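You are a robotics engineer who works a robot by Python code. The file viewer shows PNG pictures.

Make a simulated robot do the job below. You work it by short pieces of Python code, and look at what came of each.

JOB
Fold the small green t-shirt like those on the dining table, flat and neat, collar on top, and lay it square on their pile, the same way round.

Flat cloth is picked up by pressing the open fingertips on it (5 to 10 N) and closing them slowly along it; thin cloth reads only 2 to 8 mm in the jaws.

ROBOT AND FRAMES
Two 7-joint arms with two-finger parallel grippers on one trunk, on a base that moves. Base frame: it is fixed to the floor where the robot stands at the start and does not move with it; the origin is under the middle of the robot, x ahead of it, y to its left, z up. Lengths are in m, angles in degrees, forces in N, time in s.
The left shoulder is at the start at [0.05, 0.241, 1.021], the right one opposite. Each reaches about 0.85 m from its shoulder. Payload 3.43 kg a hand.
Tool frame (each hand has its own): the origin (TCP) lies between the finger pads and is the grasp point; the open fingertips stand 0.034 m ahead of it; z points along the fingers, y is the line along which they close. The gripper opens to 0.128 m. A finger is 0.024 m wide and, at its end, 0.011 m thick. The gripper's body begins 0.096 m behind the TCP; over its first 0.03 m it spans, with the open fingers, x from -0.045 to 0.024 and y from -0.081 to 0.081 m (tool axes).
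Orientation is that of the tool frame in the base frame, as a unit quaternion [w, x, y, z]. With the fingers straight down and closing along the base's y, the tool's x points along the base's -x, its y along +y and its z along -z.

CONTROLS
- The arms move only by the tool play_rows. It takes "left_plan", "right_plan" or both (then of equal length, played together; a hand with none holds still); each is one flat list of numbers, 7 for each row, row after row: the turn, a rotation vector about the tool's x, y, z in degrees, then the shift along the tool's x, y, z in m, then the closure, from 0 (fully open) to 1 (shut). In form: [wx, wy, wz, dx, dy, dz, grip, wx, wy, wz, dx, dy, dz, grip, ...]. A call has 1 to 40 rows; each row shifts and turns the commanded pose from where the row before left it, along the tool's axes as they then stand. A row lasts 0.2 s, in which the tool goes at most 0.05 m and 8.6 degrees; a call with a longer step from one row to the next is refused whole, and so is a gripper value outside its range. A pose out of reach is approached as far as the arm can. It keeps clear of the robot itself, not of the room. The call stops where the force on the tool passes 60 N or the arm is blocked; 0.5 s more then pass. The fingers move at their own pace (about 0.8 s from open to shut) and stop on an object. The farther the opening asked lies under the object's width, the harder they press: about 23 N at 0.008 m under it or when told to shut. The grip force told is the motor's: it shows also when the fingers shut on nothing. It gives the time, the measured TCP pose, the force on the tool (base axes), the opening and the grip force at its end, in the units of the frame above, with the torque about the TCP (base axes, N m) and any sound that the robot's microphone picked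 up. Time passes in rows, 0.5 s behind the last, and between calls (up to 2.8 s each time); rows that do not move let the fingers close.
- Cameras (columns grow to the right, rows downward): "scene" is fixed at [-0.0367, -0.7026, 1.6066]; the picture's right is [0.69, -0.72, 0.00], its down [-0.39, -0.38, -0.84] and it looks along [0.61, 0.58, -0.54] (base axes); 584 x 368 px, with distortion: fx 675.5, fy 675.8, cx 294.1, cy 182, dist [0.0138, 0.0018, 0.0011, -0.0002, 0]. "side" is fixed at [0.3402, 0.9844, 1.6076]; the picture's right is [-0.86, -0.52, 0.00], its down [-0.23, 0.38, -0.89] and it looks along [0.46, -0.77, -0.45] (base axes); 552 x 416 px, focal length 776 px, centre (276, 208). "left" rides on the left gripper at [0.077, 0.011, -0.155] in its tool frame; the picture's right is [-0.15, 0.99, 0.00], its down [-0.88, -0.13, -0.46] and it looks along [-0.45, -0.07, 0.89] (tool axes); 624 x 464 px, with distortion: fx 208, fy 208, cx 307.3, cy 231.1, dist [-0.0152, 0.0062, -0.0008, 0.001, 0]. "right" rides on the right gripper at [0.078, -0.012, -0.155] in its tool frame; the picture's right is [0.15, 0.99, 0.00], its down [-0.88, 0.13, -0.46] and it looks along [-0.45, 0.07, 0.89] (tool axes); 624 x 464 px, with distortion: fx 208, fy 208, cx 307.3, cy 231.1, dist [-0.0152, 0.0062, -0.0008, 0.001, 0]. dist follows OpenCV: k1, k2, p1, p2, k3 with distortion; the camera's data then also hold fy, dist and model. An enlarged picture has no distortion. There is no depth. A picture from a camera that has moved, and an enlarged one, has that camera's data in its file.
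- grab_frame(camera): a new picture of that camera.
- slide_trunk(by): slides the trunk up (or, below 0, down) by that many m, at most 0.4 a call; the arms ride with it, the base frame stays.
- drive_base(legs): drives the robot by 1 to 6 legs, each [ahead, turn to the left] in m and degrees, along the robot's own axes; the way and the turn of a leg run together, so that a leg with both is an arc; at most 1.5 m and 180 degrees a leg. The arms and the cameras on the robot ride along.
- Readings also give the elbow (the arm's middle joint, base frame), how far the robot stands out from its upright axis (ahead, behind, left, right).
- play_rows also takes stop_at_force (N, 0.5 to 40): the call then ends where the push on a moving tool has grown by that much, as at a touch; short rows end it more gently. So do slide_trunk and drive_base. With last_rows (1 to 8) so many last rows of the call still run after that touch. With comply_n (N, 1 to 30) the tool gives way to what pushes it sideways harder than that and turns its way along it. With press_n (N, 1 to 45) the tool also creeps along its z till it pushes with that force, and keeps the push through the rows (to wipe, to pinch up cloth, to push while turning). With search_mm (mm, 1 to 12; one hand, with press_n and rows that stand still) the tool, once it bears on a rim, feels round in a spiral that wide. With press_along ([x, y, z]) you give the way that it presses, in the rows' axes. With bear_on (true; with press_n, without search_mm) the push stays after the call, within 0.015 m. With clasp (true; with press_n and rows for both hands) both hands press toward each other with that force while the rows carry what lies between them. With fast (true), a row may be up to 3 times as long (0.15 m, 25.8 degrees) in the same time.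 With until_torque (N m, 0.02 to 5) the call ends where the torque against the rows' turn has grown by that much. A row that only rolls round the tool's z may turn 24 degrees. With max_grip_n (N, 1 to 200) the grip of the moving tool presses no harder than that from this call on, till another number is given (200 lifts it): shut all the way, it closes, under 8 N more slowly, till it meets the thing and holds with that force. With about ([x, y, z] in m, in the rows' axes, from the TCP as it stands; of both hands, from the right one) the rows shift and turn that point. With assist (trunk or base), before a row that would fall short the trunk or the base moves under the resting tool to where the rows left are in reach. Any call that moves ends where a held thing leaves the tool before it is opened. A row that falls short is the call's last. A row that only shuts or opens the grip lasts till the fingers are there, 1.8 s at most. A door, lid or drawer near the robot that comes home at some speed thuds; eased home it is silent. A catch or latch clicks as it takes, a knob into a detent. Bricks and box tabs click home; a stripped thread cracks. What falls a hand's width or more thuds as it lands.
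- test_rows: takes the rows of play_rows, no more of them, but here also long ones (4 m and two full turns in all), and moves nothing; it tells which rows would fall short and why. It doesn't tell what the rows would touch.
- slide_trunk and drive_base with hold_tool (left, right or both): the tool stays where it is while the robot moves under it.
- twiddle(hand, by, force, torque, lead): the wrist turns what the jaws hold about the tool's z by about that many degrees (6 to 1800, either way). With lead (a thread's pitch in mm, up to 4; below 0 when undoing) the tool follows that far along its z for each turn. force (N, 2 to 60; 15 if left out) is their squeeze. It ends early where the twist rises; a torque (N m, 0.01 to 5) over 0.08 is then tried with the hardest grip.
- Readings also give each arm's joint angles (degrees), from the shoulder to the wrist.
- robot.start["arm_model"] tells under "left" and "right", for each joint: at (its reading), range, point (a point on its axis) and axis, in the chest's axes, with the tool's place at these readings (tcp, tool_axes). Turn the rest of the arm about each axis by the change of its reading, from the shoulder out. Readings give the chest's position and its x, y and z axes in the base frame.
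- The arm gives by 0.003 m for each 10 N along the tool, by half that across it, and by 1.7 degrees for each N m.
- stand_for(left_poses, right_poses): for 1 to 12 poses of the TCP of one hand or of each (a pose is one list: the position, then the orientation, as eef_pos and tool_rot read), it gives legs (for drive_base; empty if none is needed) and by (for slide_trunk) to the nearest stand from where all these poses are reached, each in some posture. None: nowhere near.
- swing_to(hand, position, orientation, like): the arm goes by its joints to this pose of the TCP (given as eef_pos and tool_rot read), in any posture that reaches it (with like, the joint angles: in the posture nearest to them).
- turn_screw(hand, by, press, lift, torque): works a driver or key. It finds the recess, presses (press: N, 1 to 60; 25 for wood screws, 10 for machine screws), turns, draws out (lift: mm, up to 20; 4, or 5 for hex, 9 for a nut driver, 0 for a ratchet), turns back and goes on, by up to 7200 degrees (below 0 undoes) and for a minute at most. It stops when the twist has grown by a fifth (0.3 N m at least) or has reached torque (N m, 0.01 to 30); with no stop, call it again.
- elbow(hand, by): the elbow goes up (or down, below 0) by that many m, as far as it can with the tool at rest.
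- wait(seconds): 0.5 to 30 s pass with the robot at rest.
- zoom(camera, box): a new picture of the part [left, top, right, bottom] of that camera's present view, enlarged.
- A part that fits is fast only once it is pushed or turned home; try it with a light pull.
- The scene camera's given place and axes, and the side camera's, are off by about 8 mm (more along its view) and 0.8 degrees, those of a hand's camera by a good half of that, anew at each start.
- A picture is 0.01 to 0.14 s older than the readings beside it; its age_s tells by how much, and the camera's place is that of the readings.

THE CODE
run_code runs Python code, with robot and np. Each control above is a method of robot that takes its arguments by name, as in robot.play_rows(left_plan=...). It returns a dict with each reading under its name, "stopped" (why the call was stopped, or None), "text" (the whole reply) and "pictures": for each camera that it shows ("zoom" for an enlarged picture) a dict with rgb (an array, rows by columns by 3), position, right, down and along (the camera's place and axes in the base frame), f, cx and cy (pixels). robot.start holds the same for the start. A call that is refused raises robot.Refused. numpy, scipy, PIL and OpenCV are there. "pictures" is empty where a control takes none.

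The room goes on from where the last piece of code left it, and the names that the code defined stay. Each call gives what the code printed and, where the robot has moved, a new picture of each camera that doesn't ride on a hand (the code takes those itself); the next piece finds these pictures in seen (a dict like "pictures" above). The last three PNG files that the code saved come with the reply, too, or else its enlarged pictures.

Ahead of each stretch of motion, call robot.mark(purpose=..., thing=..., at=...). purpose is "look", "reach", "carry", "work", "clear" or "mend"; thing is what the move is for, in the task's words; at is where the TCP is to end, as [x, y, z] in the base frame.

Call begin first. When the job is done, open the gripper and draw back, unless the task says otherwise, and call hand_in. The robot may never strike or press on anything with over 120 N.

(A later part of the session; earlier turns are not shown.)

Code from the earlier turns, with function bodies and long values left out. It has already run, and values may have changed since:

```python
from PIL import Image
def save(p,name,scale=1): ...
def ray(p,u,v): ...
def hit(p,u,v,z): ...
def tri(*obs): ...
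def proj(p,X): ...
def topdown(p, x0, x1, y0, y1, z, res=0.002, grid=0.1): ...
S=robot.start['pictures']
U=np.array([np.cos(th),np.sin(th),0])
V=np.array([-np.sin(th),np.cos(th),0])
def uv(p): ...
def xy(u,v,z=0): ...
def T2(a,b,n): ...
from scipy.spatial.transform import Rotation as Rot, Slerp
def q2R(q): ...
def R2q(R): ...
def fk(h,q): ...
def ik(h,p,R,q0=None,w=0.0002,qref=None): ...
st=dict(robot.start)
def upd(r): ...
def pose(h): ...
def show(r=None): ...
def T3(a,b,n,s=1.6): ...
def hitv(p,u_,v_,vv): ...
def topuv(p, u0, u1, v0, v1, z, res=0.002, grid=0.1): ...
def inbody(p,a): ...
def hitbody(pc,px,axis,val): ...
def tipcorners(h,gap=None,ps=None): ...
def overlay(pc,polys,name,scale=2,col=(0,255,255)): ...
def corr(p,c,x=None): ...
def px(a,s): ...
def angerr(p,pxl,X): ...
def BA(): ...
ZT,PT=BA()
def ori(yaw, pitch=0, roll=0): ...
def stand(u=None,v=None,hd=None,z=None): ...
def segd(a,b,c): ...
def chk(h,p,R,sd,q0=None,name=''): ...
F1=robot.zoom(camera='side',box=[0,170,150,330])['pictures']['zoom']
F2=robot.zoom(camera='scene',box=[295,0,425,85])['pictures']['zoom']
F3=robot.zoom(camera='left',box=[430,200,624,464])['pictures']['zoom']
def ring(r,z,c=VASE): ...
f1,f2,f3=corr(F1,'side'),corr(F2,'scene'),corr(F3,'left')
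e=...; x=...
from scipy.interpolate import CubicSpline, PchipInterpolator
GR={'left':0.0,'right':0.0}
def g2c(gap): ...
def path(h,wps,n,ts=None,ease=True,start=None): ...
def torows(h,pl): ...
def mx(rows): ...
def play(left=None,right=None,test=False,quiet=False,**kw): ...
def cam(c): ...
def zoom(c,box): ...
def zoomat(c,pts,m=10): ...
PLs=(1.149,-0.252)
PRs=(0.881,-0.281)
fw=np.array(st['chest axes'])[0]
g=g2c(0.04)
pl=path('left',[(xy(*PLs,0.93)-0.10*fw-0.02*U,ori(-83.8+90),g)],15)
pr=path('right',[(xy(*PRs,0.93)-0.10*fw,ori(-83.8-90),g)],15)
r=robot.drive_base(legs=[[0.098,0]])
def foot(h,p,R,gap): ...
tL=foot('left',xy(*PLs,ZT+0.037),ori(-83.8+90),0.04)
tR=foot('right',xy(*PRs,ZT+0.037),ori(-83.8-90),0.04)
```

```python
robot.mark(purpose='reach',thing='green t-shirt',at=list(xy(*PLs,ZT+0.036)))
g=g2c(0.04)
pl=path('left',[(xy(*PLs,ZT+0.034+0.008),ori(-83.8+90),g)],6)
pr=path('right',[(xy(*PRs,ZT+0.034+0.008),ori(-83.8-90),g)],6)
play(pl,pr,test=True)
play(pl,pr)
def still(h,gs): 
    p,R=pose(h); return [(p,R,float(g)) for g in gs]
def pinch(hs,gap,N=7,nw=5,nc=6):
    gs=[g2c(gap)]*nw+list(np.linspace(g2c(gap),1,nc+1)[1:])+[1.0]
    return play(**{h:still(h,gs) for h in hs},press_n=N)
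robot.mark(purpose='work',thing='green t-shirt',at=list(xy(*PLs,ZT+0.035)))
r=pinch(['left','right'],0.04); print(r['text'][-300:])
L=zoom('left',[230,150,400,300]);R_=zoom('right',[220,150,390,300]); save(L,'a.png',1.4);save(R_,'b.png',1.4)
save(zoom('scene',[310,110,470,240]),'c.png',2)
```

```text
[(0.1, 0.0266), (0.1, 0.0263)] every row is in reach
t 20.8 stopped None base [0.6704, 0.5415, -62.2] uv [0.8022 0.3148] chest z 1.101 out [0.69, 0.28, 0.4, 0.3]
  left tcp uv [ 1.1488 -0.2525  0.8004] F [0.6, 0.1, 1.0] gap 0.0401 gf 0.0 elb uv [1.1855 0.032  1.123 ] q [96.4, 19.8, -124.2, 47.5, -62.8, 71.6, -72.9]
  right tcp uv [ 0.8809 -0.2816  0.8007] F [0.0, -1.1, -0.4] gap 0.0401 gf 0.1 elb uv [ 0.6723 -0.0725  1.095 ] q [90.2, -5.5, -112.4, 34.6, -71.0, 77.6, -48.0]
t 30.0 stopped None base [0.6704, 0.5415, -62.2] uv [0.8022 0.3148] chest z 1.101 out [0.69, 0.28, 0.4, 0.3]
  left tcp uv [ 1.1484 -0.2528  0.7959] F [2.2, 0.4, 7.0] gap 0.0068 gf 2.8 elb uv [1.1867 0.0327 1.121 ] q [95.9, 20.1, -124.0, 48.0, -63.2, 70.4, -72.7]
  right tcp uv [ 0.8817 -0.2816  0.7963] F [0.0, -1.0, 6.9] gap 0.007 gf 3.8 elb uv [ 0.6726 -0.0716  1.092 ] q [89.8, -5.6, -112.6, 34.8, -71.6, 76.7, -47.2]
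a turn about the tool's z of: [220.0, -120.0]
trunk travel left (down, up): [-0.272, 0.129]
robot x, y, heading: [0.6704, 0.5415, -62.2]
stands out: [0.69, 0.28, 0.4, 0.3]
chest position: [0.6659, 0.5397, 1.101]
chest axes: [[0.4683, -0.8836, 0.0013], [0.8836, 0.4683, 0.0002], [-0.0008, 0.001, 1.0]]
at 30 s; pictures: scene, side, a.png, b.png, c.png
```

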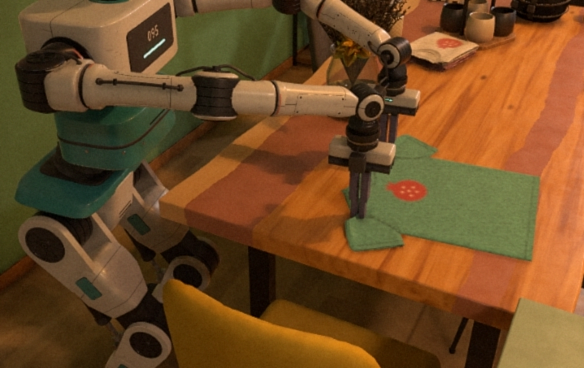

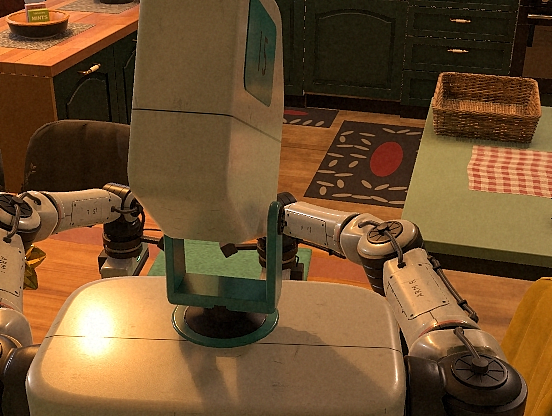

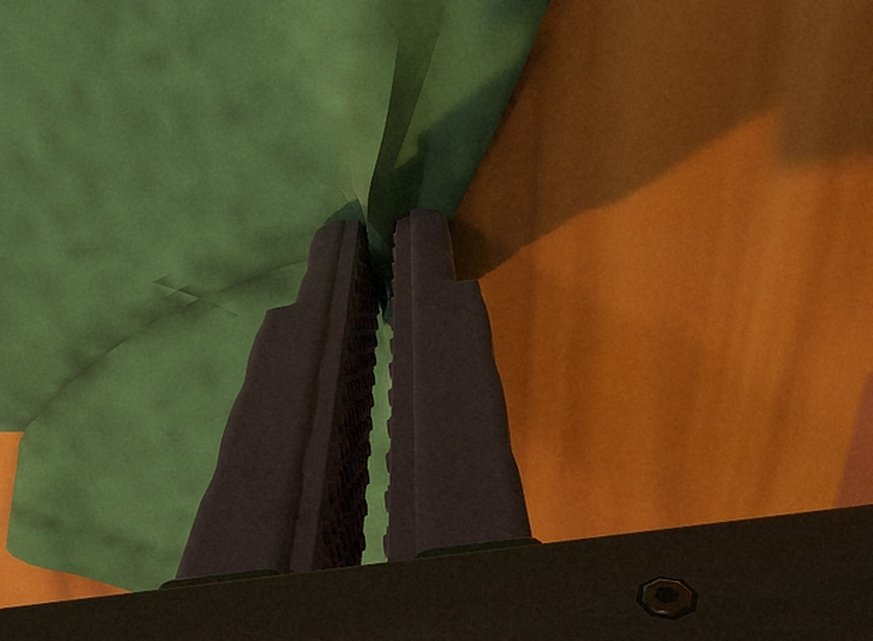

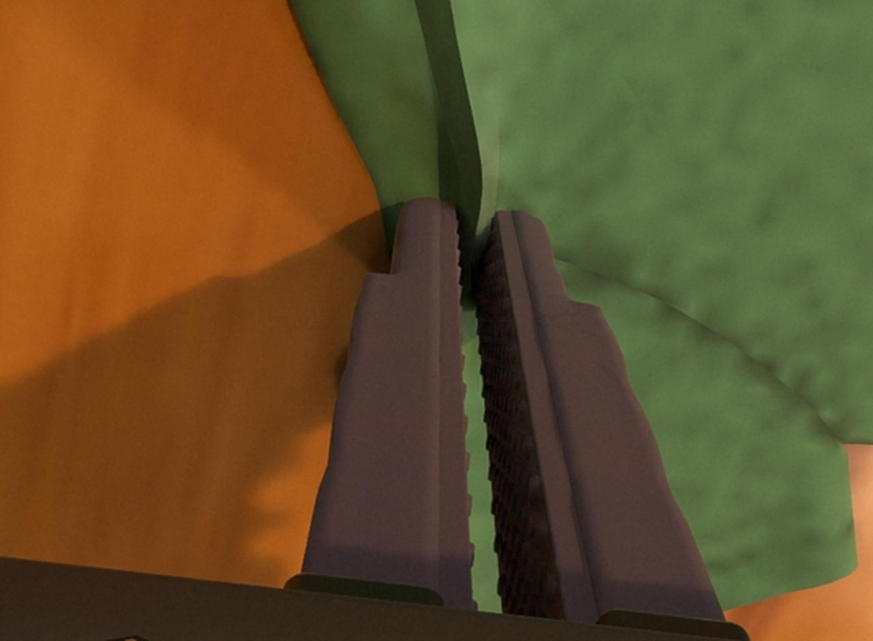

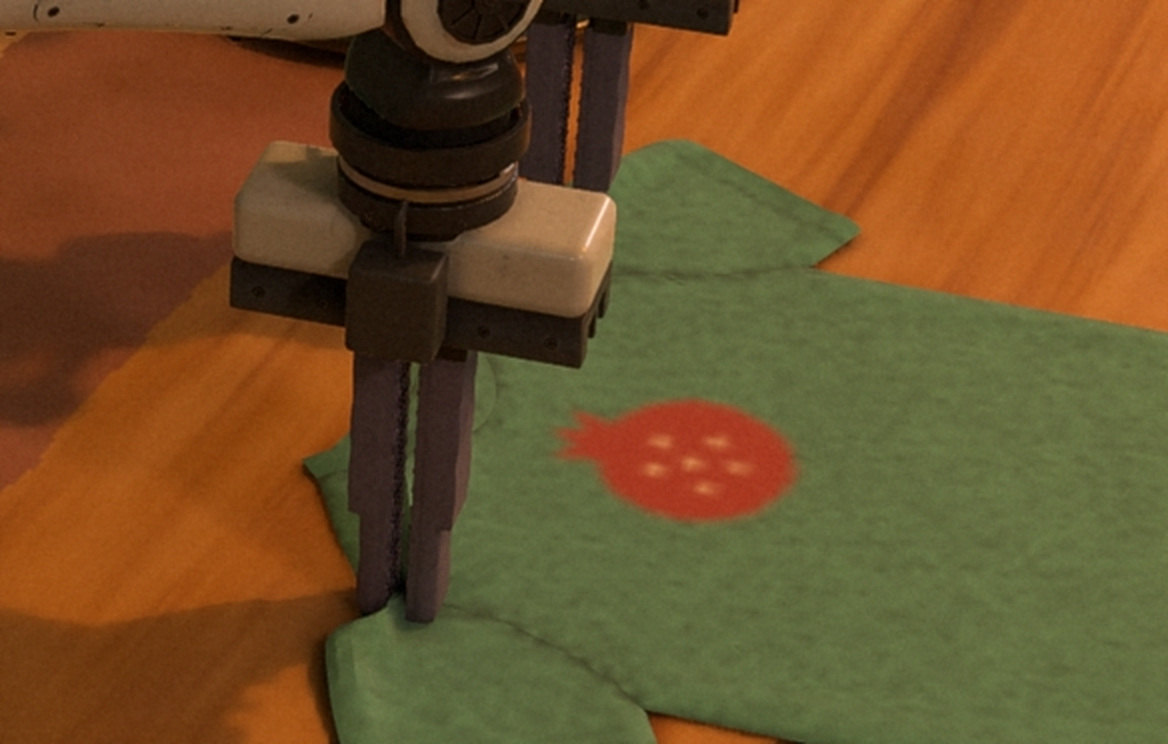

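```python
print(r['text'])
robot.mark(purpose='work',thing='green t-shirt',at=list(xy(1.095,-0.2,1.04)))
pl=path('left',[(xy(1.135,-0.245,0.86),ori(-84+90),1),(xy(1.095,-0.195,1.04),ori(-86+90),1)],10)
pr=path('right',[(xy(0.867,-0.272,0.86),ori(-84-90),1),(xy(0.826,-0.213,1.04),ori(-86-90),1)],10)
play(pl,pr,test=True)
r=play(pl,pr)
save(cam('left'),'a.png',1.4);save(cam('right'),'b.png',1.4)
save(zoom('scene',[220,0,560,280]),'c.png',2)
```

```text
t: 30.0
left_eef_pos: [1.1713, 0.1042, 0.7959]
left_tool_rot: [-0.001, -0.204, 0.979, -0.005]
left_wrist_force: [2.2, 0.4, 7.0]
left_mean force: [2.19, 0.24, 6.46]
left_ft_torque: [-0.01, 0.5, 0.14]
left_finger_gap: 0.0068
left_gripper_force: 2.8
left_joint angles: [95.9, 20.1, -124.0, 48.0, -63.2, 70.4, -72.7]
left_elbow: [1.122, 0.388, 1.121]
right_eef_pos: [0.9256, -0.0034, 0.7963]
right_tool_rot: [0.005, 0.979, 0.204, 0.002]
right_wrist_force: [0.0, -1.0, 6.9]
right_mean force: [0.03, -1.14, 6.56]
right_ft_torque: [0.09, -0.1, -0.08]
right_finger_gap: 0.007
right_gripper_force: 3.8
right_joint angles: [89.8, -5.6, -112.6, 34.8, -71.6, 76.7, -47.2]
right_elbow: [0.663, 0.134, 1.092]
left joints allow a turn about the tool's z of: [100.0, -250.0]
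right joints allow a turn about the tool's z of: [220.0, -120.0]
trunk travel left (down, up): [-0.272, 0.129]
robot x, y, heading: [0.6704, 0.5415, -62.2]
stands out: [0.69, 0.28, 0.4, 0.3]
chest position: [0.6659, 0.5397, 1.101]
chest axes: [[0.4683, -0.8836, 0.0013], [0.8836, 0.4683, 0.0002], [-0.0008, 0.001, 1.0]]
[(0.3, 0.0319), (0.3, 0.0322)] every row is in reach
t 32.5 stopped None base [0.6704, 0.5415, -62.2] uv [0.8022 0.3148] chest z 1.101 out [0.62, 0.28, 0.42, 0.36]
  left tcp uv [ 1.0939 -0.1963  1.0362] F [0.1, 0.2, 1.9] gap 0.0036 gf 23.1 elb uv [1.1964 0.0831 1.252 ] q [123.1, 23.9, -118.1, 64.7, -57.5, 92.4, -62.4]
  right tcp uv [ 0.8253 -0.2157  1.0361] F [0.3, -0.2, 0.0] gap 0.0042 gf 23.1 elb uv [ 0.5743 -0.0574  1.239 ] q [117.7, 12.0, -104.5, 64.7, -61.5, 95.0, -33.4]
at 33 s; pictures: scene, side, a.png, b.png, c.png
```

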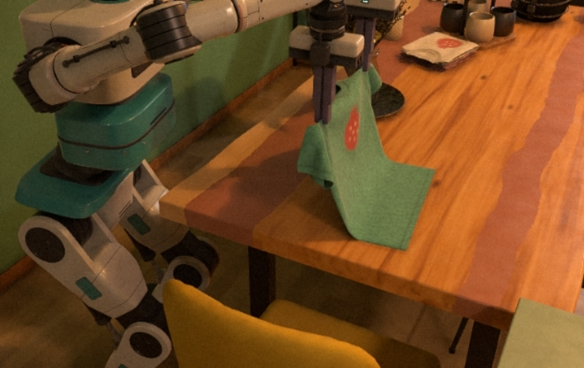

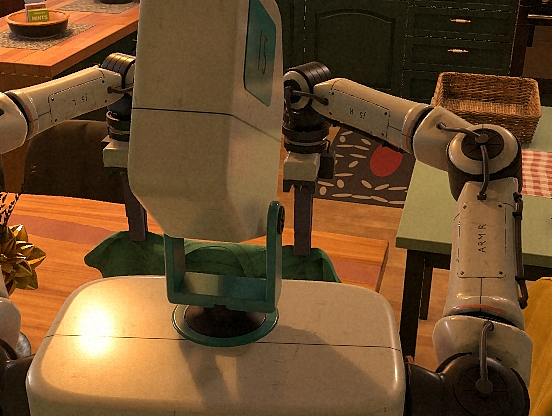

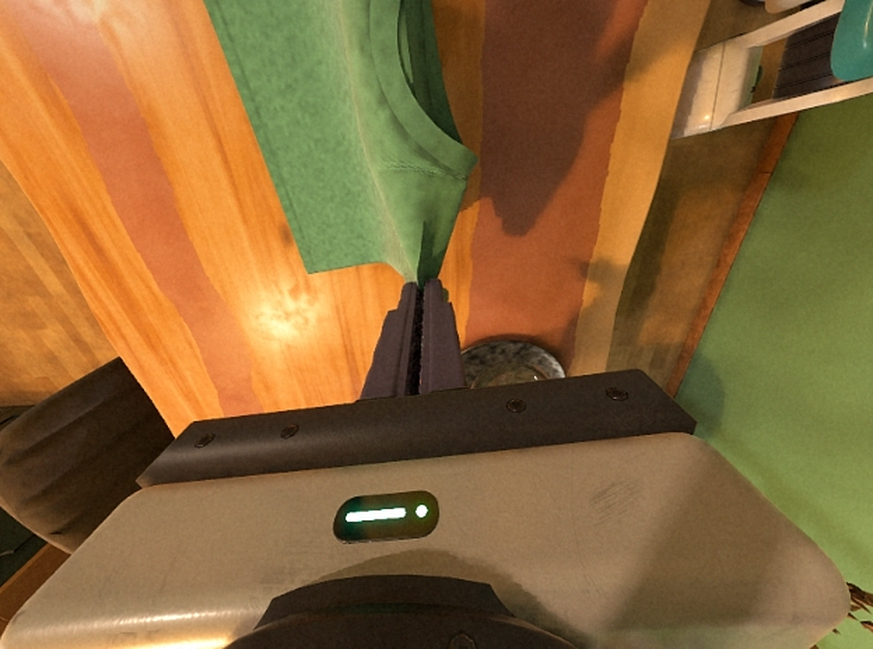

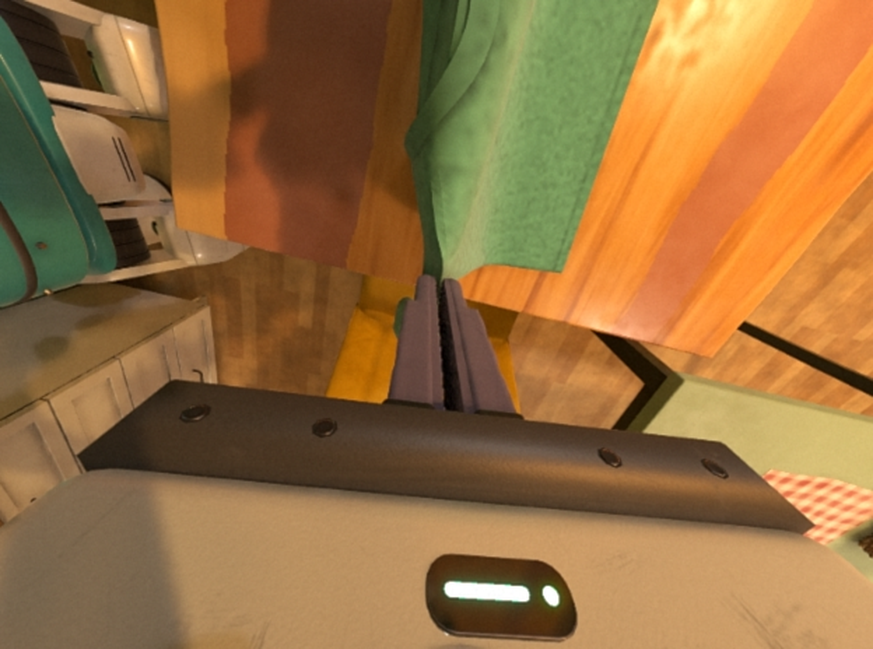

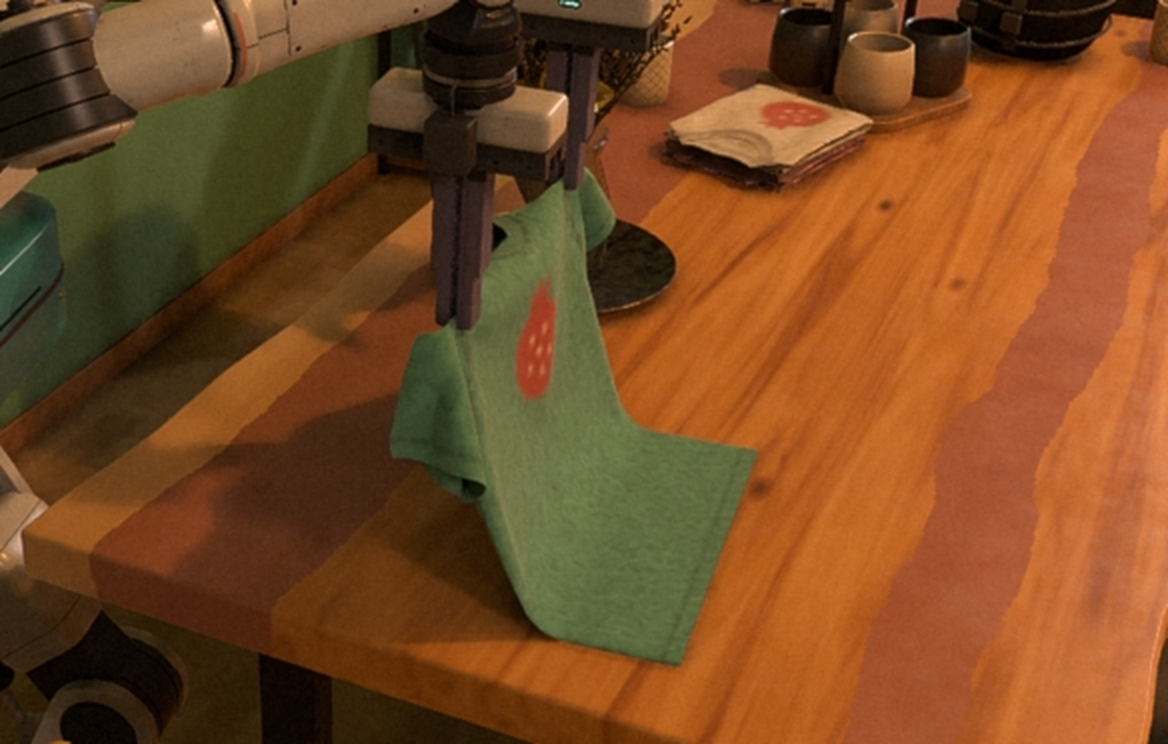

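```python
robot.mark(purpose='work',thing='green t-shirt',at=list(xy(1.076,-0.098,1.04)))
r=robot.drive_base(legs=[[-0.115,0]]); show(r)
def pair(c,z,ang=-94,half=0.135,roll=0,g=1,lean=0):
    a=np.radians(ang+90); n=np.array([np.cos(a),np.sin(a)])
    c=np.array(c)
    return (xy(*(c+half*n),z),ori(ang+90,lean*0,-roll),g),(xy(*(c-half*n),z),ori(ang-90,0,roll),g)
for vv,zz in((0.17,1.19),(0.15,1.19),(0.19,1.19)):
    w=[pair((0.96,0.0),1.15,-90),pair((0.975,vv),zz)]
    pl=path('left',[x[0] for x in w],11);pr=path('right',[x[1] for x in w],11)
    play(pl,pr,test=True)
print(pair((0,0),1,roll=20)[0][1][:,2]@np.c_[U,V],pair((0,0),1,roll=20)[1][1][:,2]@np.c_[U,V])
```

```text
t 35.0 stopped None base [0.613, 0.6394, -62.2] uv [0.7769 0.4255] chest z 1.1011 out [0.62, 0.28, 0.42, 0.36]
  left tcp uv [ 1.0739 -0.0847  1.0359] F [0.5, -0.1, 1.0] gap 0.0036 gf 23.0 elb uv [1.1771 0.1951 1.251 ] q [123.0, 24.0, -118.1, 64.7, -57.5, 92.4, -62.5]
  right tcp uv [ 0.8054 -0.1027  1.0364] F [0.5, -0.2, 0.3] gap 0.0042 gf 22.8 elb uv [0.5529 0.0542 1.24  ] q [117.8, 12.1, -104.5, 65.2, -61.6, 94.8, -33.1]
[(1.0, 0.0326), (1.0, 0.0359)] every row is in reach
[(0.9, 0.0305), (1.0, 0.0338)] every row is in reach
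[(1.1, 0.0349), (1.1, 0.038)] right hand would fall short: row 11 (row 11: the arm would meet the robot's body; short by 0.022 m and 0.0 degrees; the last pose is in reach with the trunk moved by 0.05 m; with assist the robot looks for a place from which the rows are in reach)
[-0.0239 -0.3412] [-0.0239 -0.3412]
at 35 s; pictures: scene, side
```

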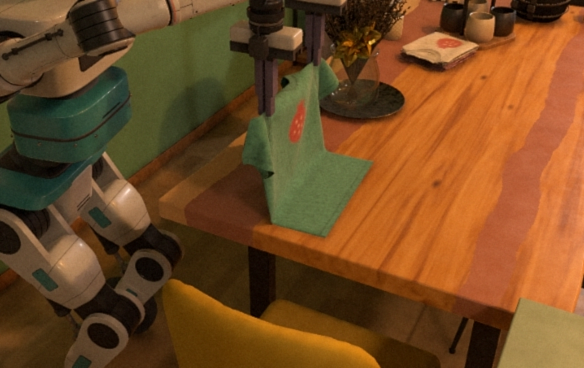

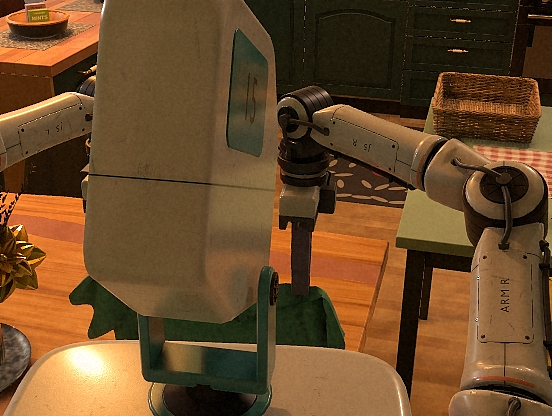

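```python
w=[pair((0.955,0.0),1.15,-90),pair((0.975,0.166),1.19)]
pl=path('left',[x[0] for x in w],13);pr=path('right',[x[1] for x in w],13)
robot.mark(purpose='work',thing='green t-shirt',at=list(pl[-1][0]))
r=play(pl,pr)
save(cam('left'),'a.png',1.4);save(cam('right'),'b.png',1.4)
save(zoom('scene',[60,0,400,260]),'c.png',2)
```

```text
t 38.5 stopped None base [0.6127, 0.6398, -62.2] uv [0.7767 0.4259] chest z 1.1016 out [0.39, 0.28, 0.54, 0.33]
  left tcp uv [1.1091 0.1562 1.1901] F [0.9, 0.8, -0.1] gap 0.0036 gf 22.7 elb uv [1.2679 0.3699 1.286 ] q [155.1, 51.8, -110.6, 99.0, -45.4, 115.1, -53.9]
  right tcp uv [0.8405 0.176  1.1902] F [-0.8, 0.2, 1.3] gap 0.0042 gf 23.4 elb uv [0.55   0.1548 1.356 ] q [145.2, 9.4, -87.3, 88.7, -34.9, 100.6, 10.4]
at 40 s; pictures: scene, side, a.png, b.png, c.png
```

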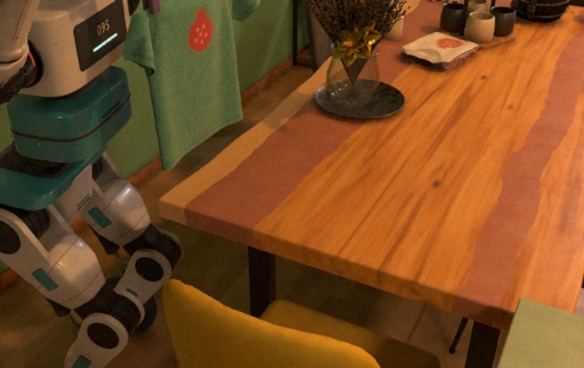

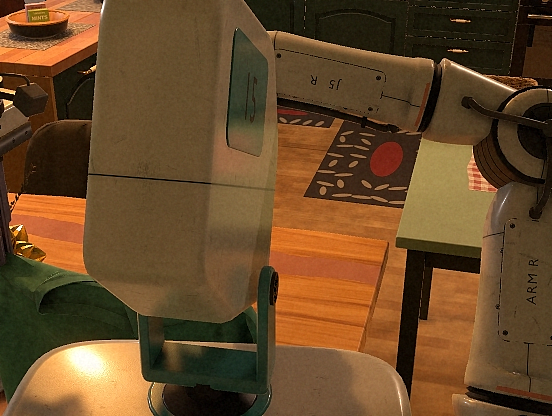

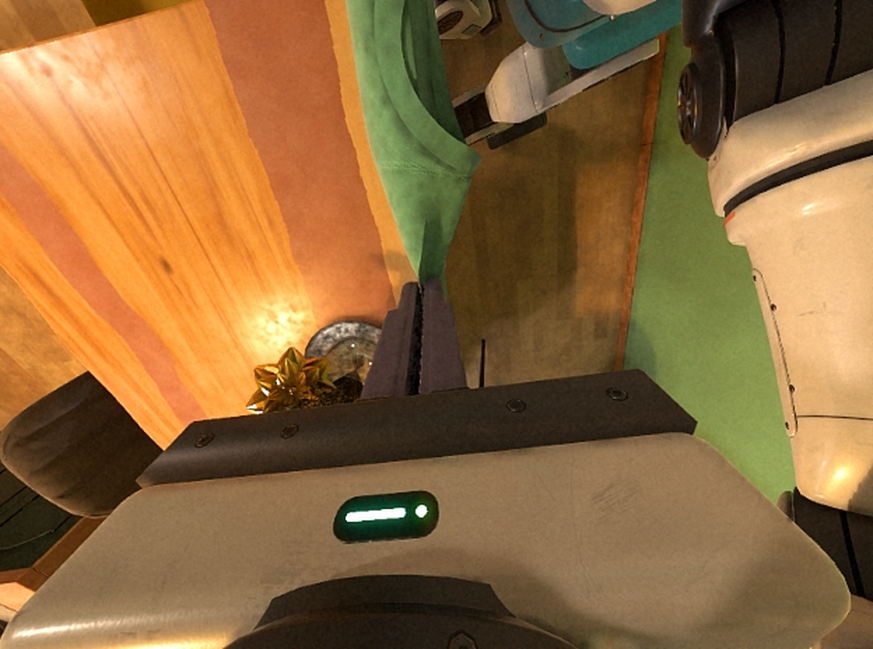

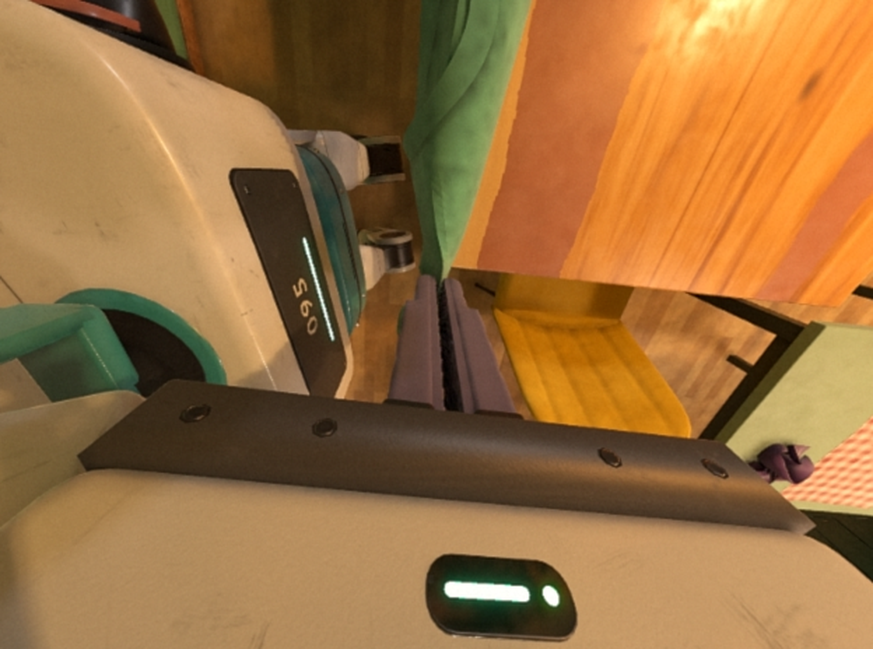

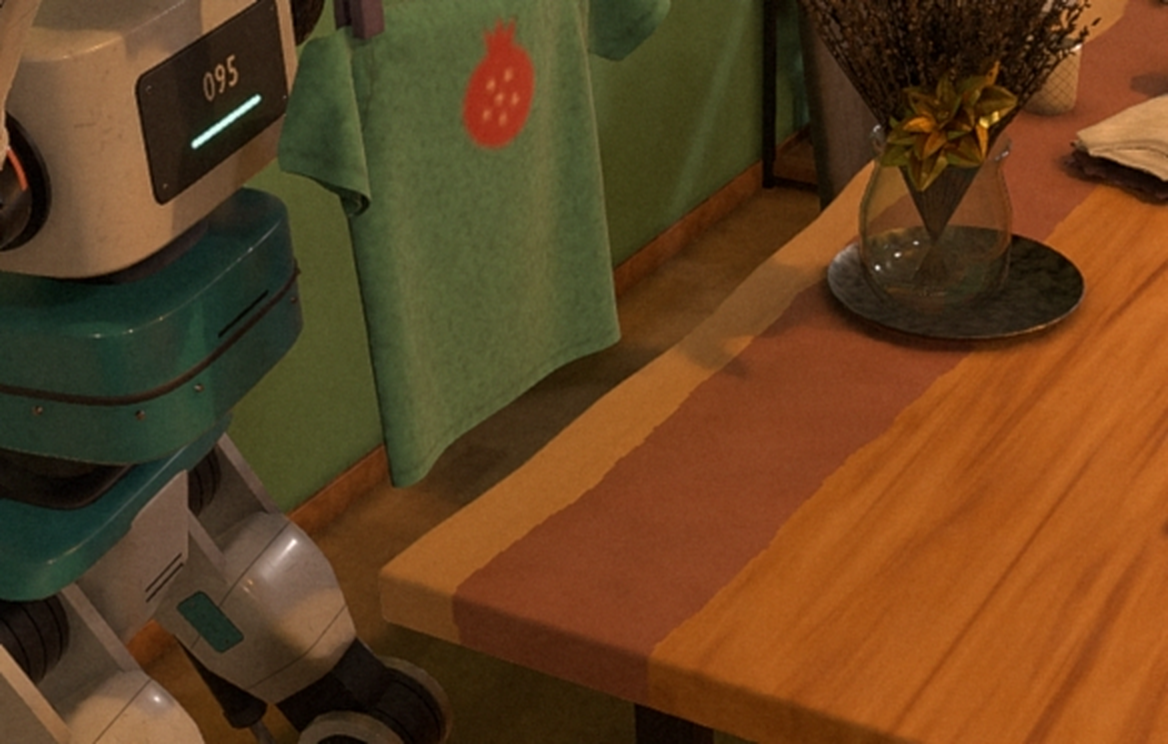

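```python
Z=zoom('scene',[60,0,400,260])
for p in((400,487),(620,340)): print(hitv(Z,*px(p,2),0.178 if p[0]==400 else 0.155))
EDGE=np.array([0.975,0.126]); AX=np.array([np.cos(np.radians(-94)),np.sin(np.radians(-94))])
def laypt(x,h,roll=0,g=1):
    # x,h are for the fingertips
    c=EDGE+AX*(x-0.034*np.sin(np.radians(roll)))
    return pair(c,ZT+h+0.034*np.cos(np.radians(roll)),roll=roll,g=g)
w=[laypt(-0.025,0.352),laypt(0.02,0.337),laypt(0.07,0.32,2),laypt(0.18,0.2,8),laypt(0.27,0.10,13),laypt(0.318,0.04,16)]
pl=path('left',[x[0] for x in w],26);pr=path('right',[x[1] for x in w],26)
play(pl,pr,test=True)
sd=stand(); q=st['left_joint angles']
for i in range(3,26,4): q=chk('left',pl[i][0],pl[i][1],sd,q,str(i))
```

```text
[0.8282 0.178  0.7813]
[1.1508 0.155  0.7695]
[(0.9, 0.0261), (0.9, 0.0261)] every row is in reach
3 left err 0.000 0.0 q [ 151.   54. -113.  105.  -50.  108.  -55.] elb [1.278 0.363 1.27 ] wr body [0.344 0.277 0.276] vase 0.340
7 left err 0.000 0.0 q [ 142.   46. -115.   94.  -55.  101.  -60.] elb [1.256 0.312 1.278] wr body [0.416 0.258 0.251] vase 0.305
11 left err 0.000 0.0 q [ 133.   42. -117.   91.  -62.   89.  -62.] elb [1.246 0.272 1.261] wr body [0.468 0.245 0.187] vase 0.284
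15 left err 0.000 0.0 q [ 122.   37. -120.   85.  -68.   76.  -63.] elb [1.233 0.23  1.23 ] wr body [0.514 0.233 0.106] vase 0.268
19 left err 0.000 0.0 q [ 112.   30. -120.   75.  -72.   66.  -66.] elb [1.21  0.189 1.194] wr body [0.558 0.221 0.035] vase 0.259
23 left err 0.000 0.0 q [ 103.   24. -120.   63.  -73.   59.  -70.] elb [1.185 0.16  1.155] wr body [ 0.589  0.213 -0.023] vase 0.259
at 41 s; pictures: scene, side, 074_zoom.png
```

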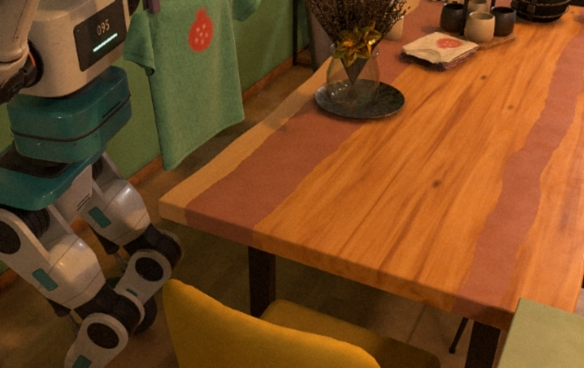

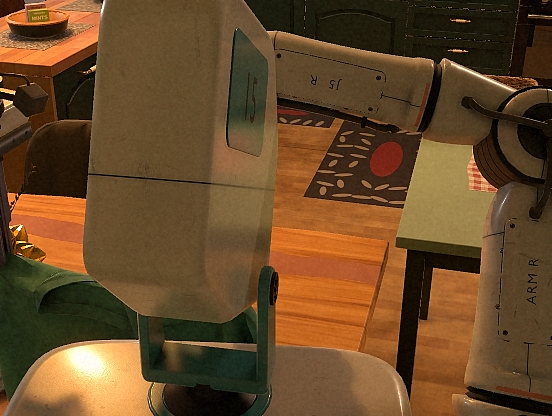

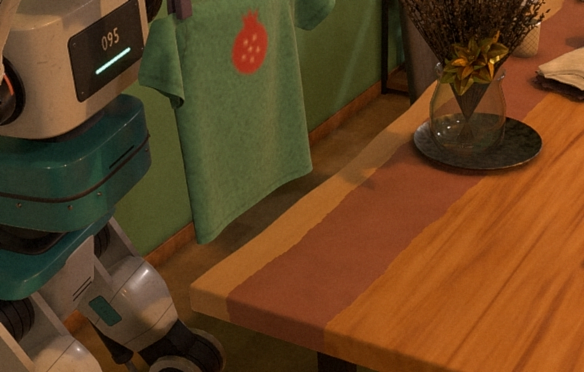

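```python
w=[laypt(-0.025,0.358),laypt(0.02,0.343),laypt(0.07,0.326,2),laypt(0.18,0.208,8),laypt(0.27,0.108,13),laypt(0.322,0.042,16)]
pl=path('left',[x[0] for x in w],26);pr=path('right',[x[1] for x in w],26)
robot.mark(purpose='work',thing='green t-shirt',at=list(pl[-1][0]))
r=play(pl,pr)
save(cam('left'),'a.png',1.4);save(cam('right'),'b.png',1.4)
save(zoom('scene',[160,80,440,260]),'c.png',2)
```

```text
t 47.0 stopped None base [0.6127, 0.6398, -62.2] uv [0.7767 0.4259] chest z 1.1014 out [0.71, 0.28, 0.41, 0.34]
  left tcp uv [ 1.0867 -0.1942  0.8328] F [0.8, 0.3, 3.9] gap 0.0036 gf 23.0 elb uv [1.17   0.1491 1.139 ] q [99.2, 21.1, -120.0, 56.7, -72.4, 58.1, -72.7]
  right tcp uv [ 0.8193 -0.1764  0.8326] F [1.4, -0.1, -0.3] gap 0.0042 gf 23.0 elb uv [0.5774 0.0287 1.16  ] q [102.8, 8.2, -120.3, 69.5, -83.2, 63.7, -15.6]
at 47 s; pictures: scene, side, a.png, b.png, c.png
```

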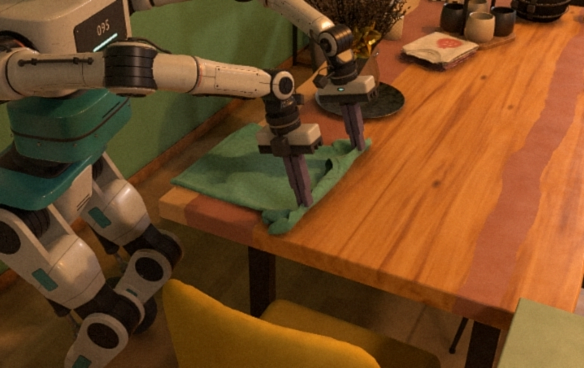

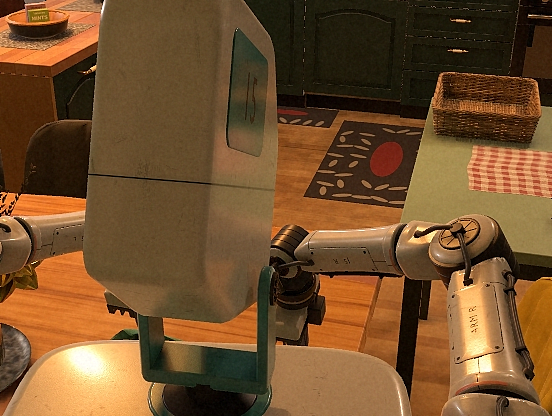

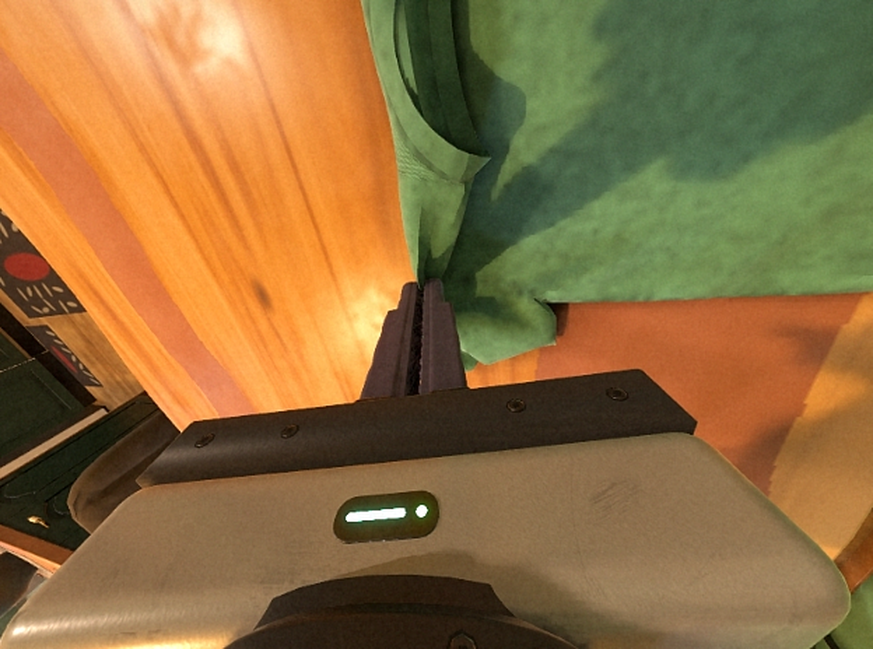

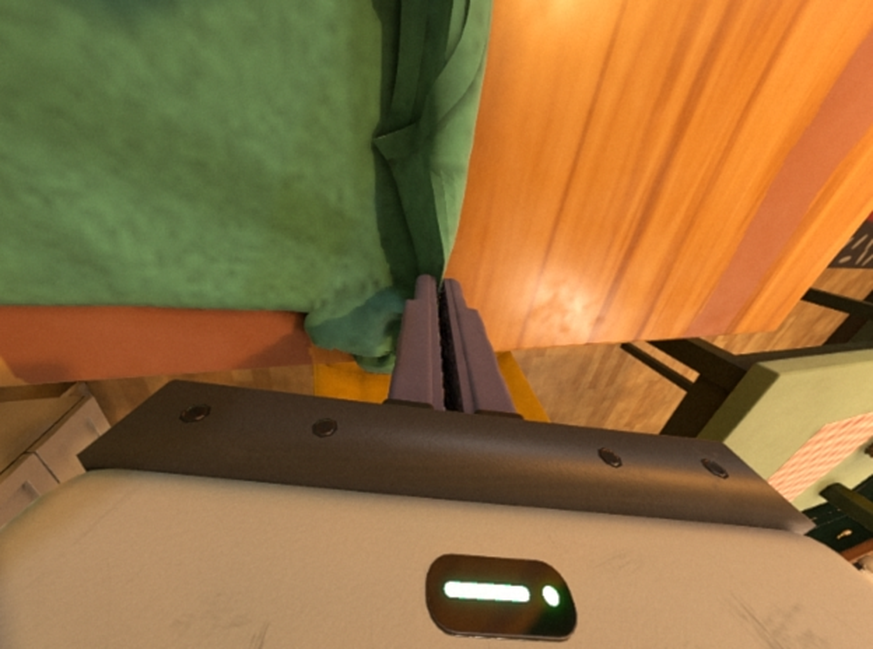

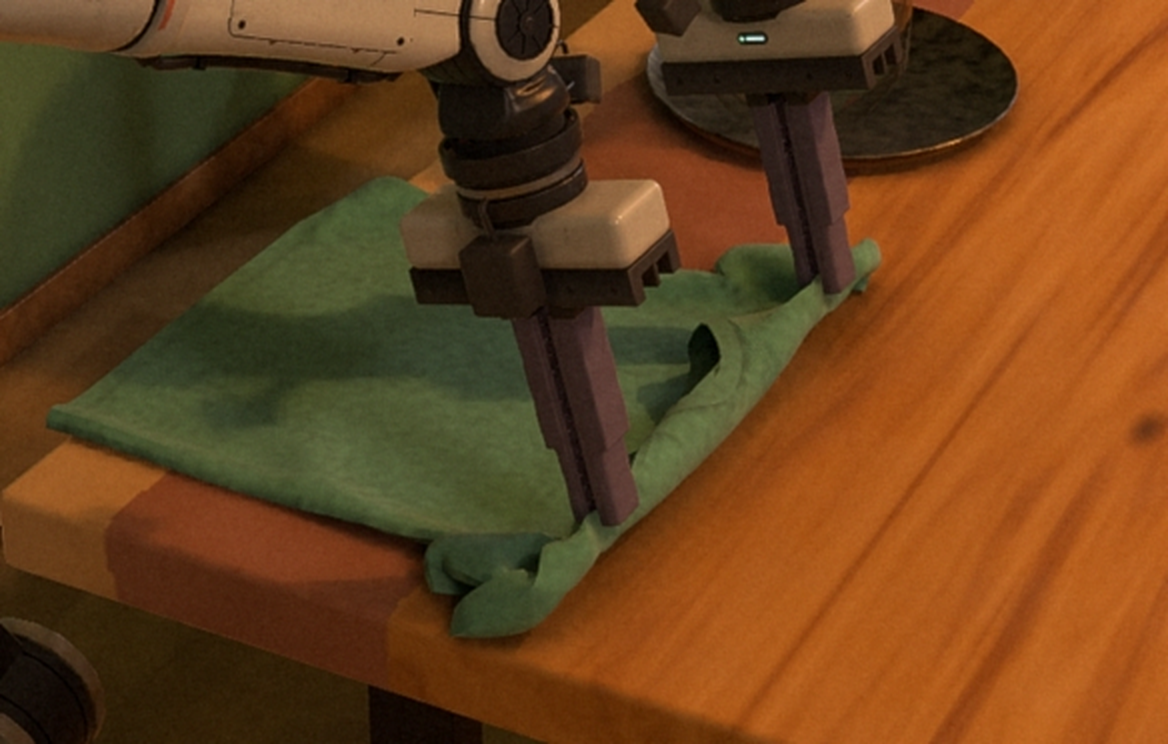

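```python
def view(name='c.png',box=(0.66,1.26,-0.36,0.22),z=None,c='scene',res=0.0007,extra=None):
    z=ZT+0.004 if z is None else z
    Z=zoomat(c,[xy(a,b,z) for a in box[:2] for b in box[2:]],2)
    im=topuv(Z,*box,z,res,0.05)
    if name: Image.fromarray(im).save(name)
    return Z
Z=view()
```

```text
at 47 s; pictures: c.png
```

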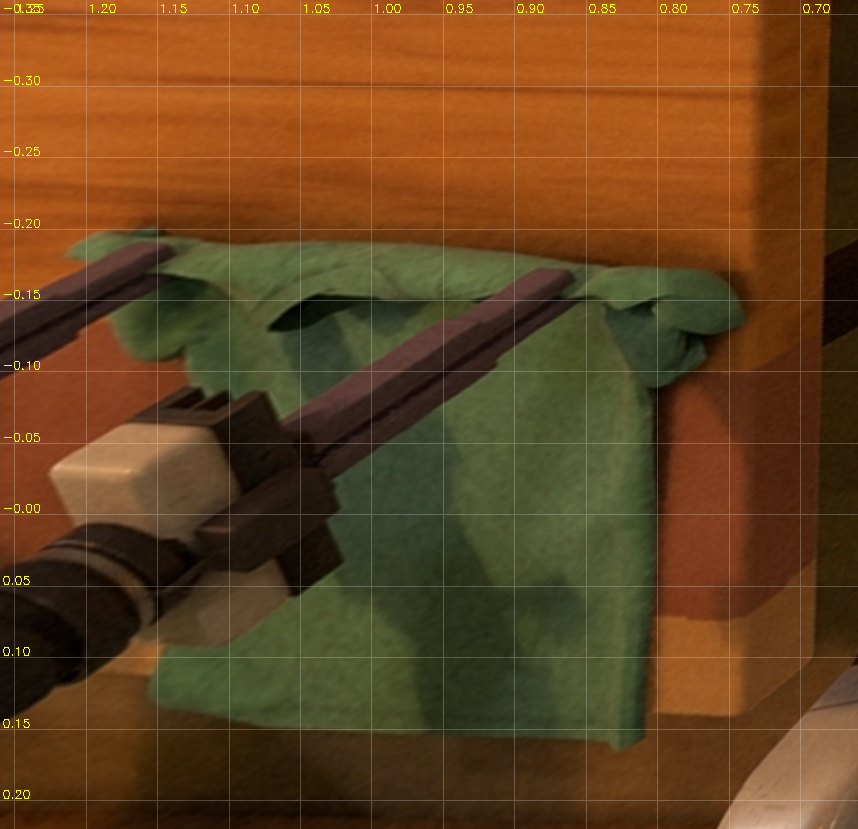

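```python
go=g2c(0.04)
w=[laypt(0.346,0.02,16),laypt(0.352,0.018,16,g2c(0.02)),laypt(0.366,0.02,17,go),laypt(0.395,0.03,20,go),laypt(0.405,0.07,22,go),laypt(0.37,0.13,18,go)]
ts=np.array([3,5,8,11,13.5,16.5])/16.5
pl=path('left',[x[0] for x in w],17,ts,ease=False);pr=path('right',[x[1] for x in w],17,ts,ease=False)
play(pl,pr,test=True)
robot.mark(purpose='work',thing='green t-shirt',at=list(pl[4][0]))
r=play(pl,pr)
save(cam('left'),'a.png',1.4)
save(zoom('scene',[160,80,440,260]),'b.png',2); Z=view()
```

```text
[(1.3, 0.0269), (1.3, 0.0269)] every row is in reach
t 51.7 stopped None base [0.6127, 0.6398, -62.2] uv [0.7767 0.4259] chest z 1.1014 out [0.75, 0.28, 0.36, 0.33]
  left tcp uv [ 1.0851 -0.2423  0.9214] F [0.7, -0.4, 2.4] gap 0.0386 gf 0.1 elb uv [1.1219 0.1296 1.152 ] q [101.1, 11.7, -113.9, 34.5, -67.8, 69.1, -84.3]
  right tcp uv [ 0.8149 -0.2232  0.921 ] F [0.2, 0.5, -1.2] gap 0.039 gf 0.1 elb uv [0.5883 0.0368 1.187 ] q [107.8, 6.1, -116.9, 56.9, -77.4, 71.1, -27.2]
at 52 s; pictures: scene, side, a.png, b.png, c.png
```

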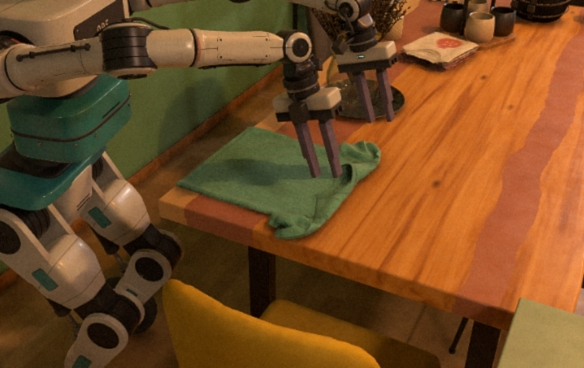

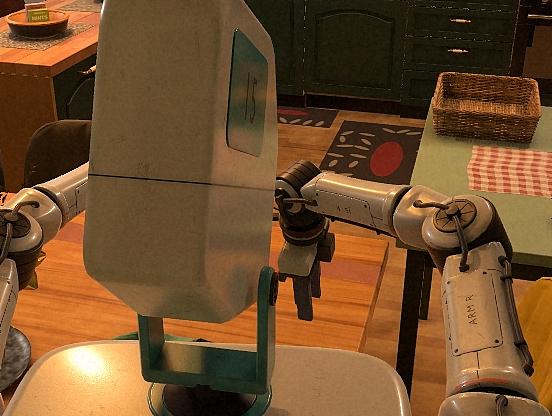

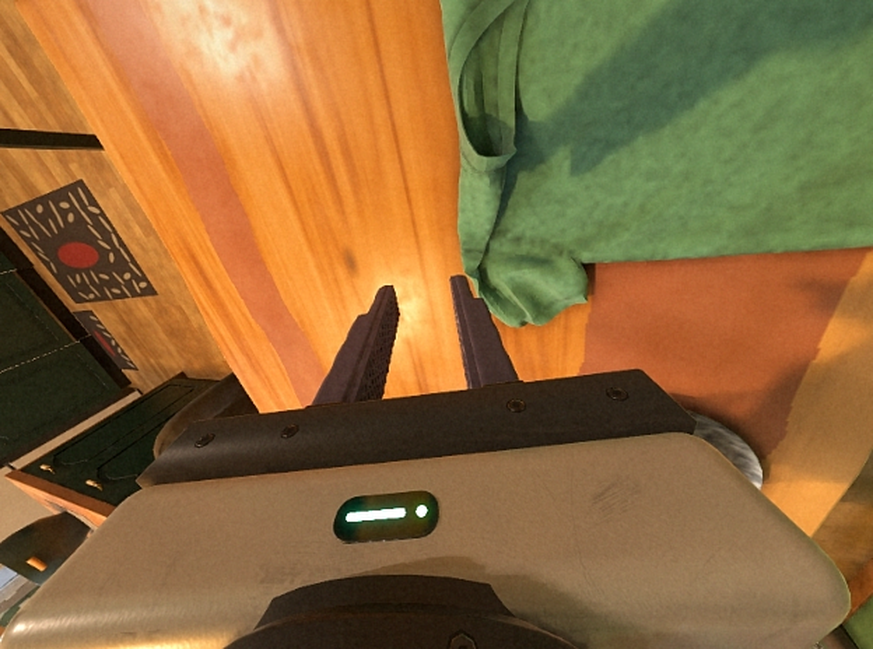

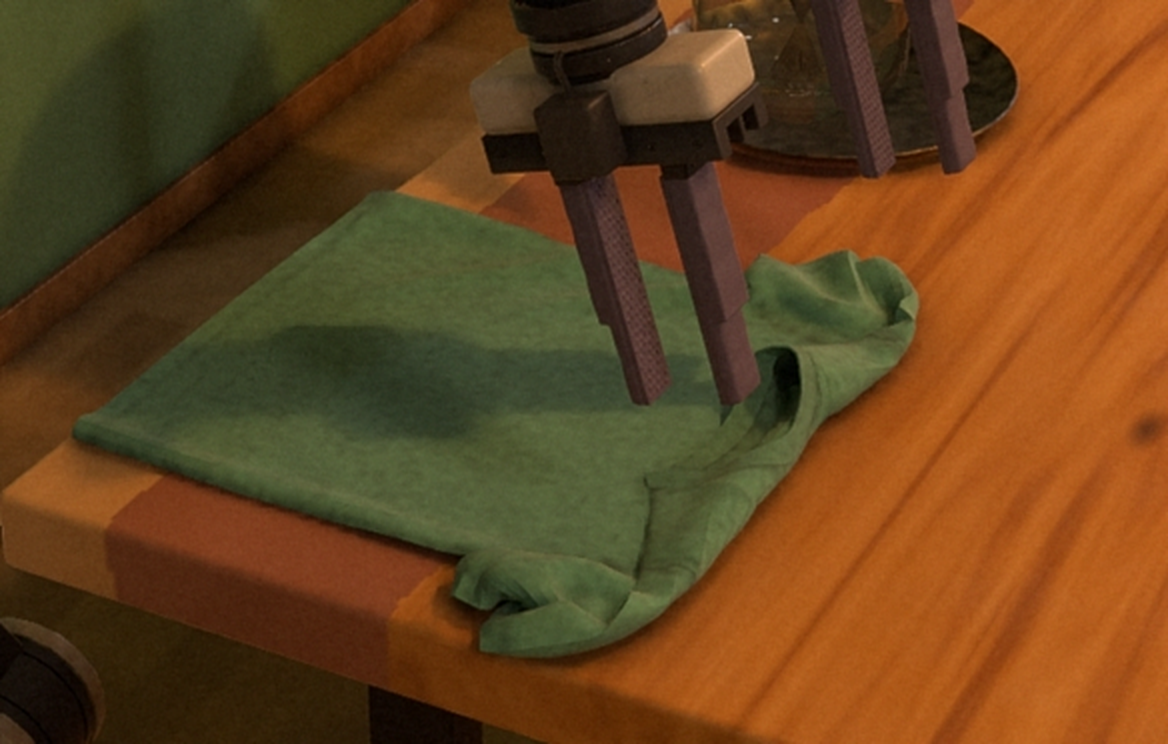

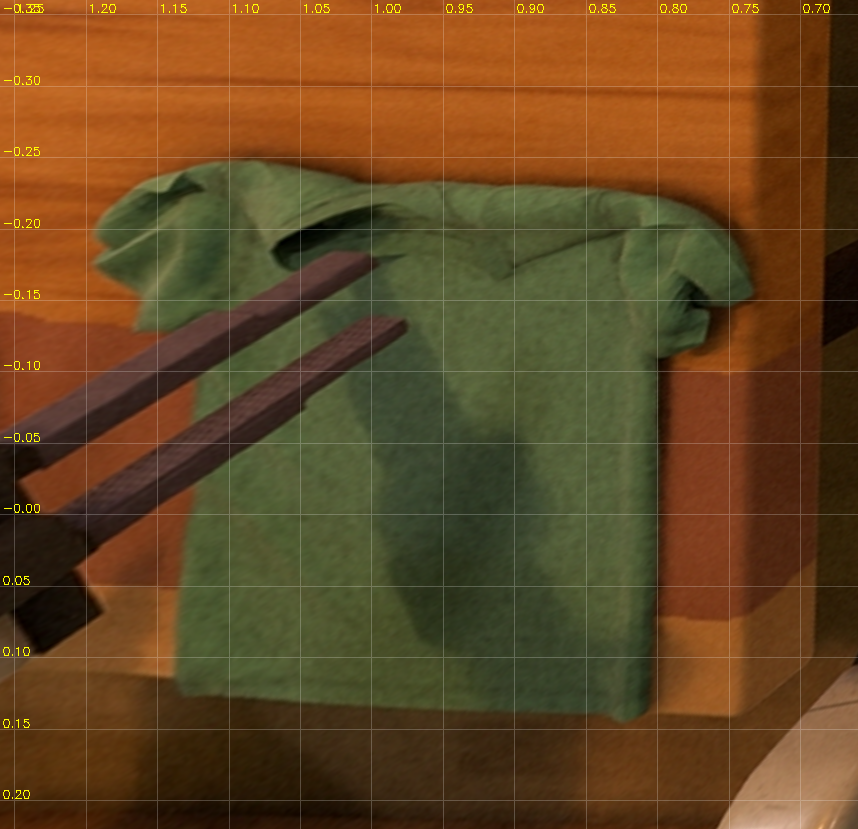

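```python
save(zoom('left',[290,0,470,250]),'a.png',2)
save(zoom('right',[130,0,330,270]),'b.png',2)
save(zoom('scene',[255,130,395,245]),'c.png',2.5)
```

```text
at 52 s; pictures: a.png, b.png, c.png
```

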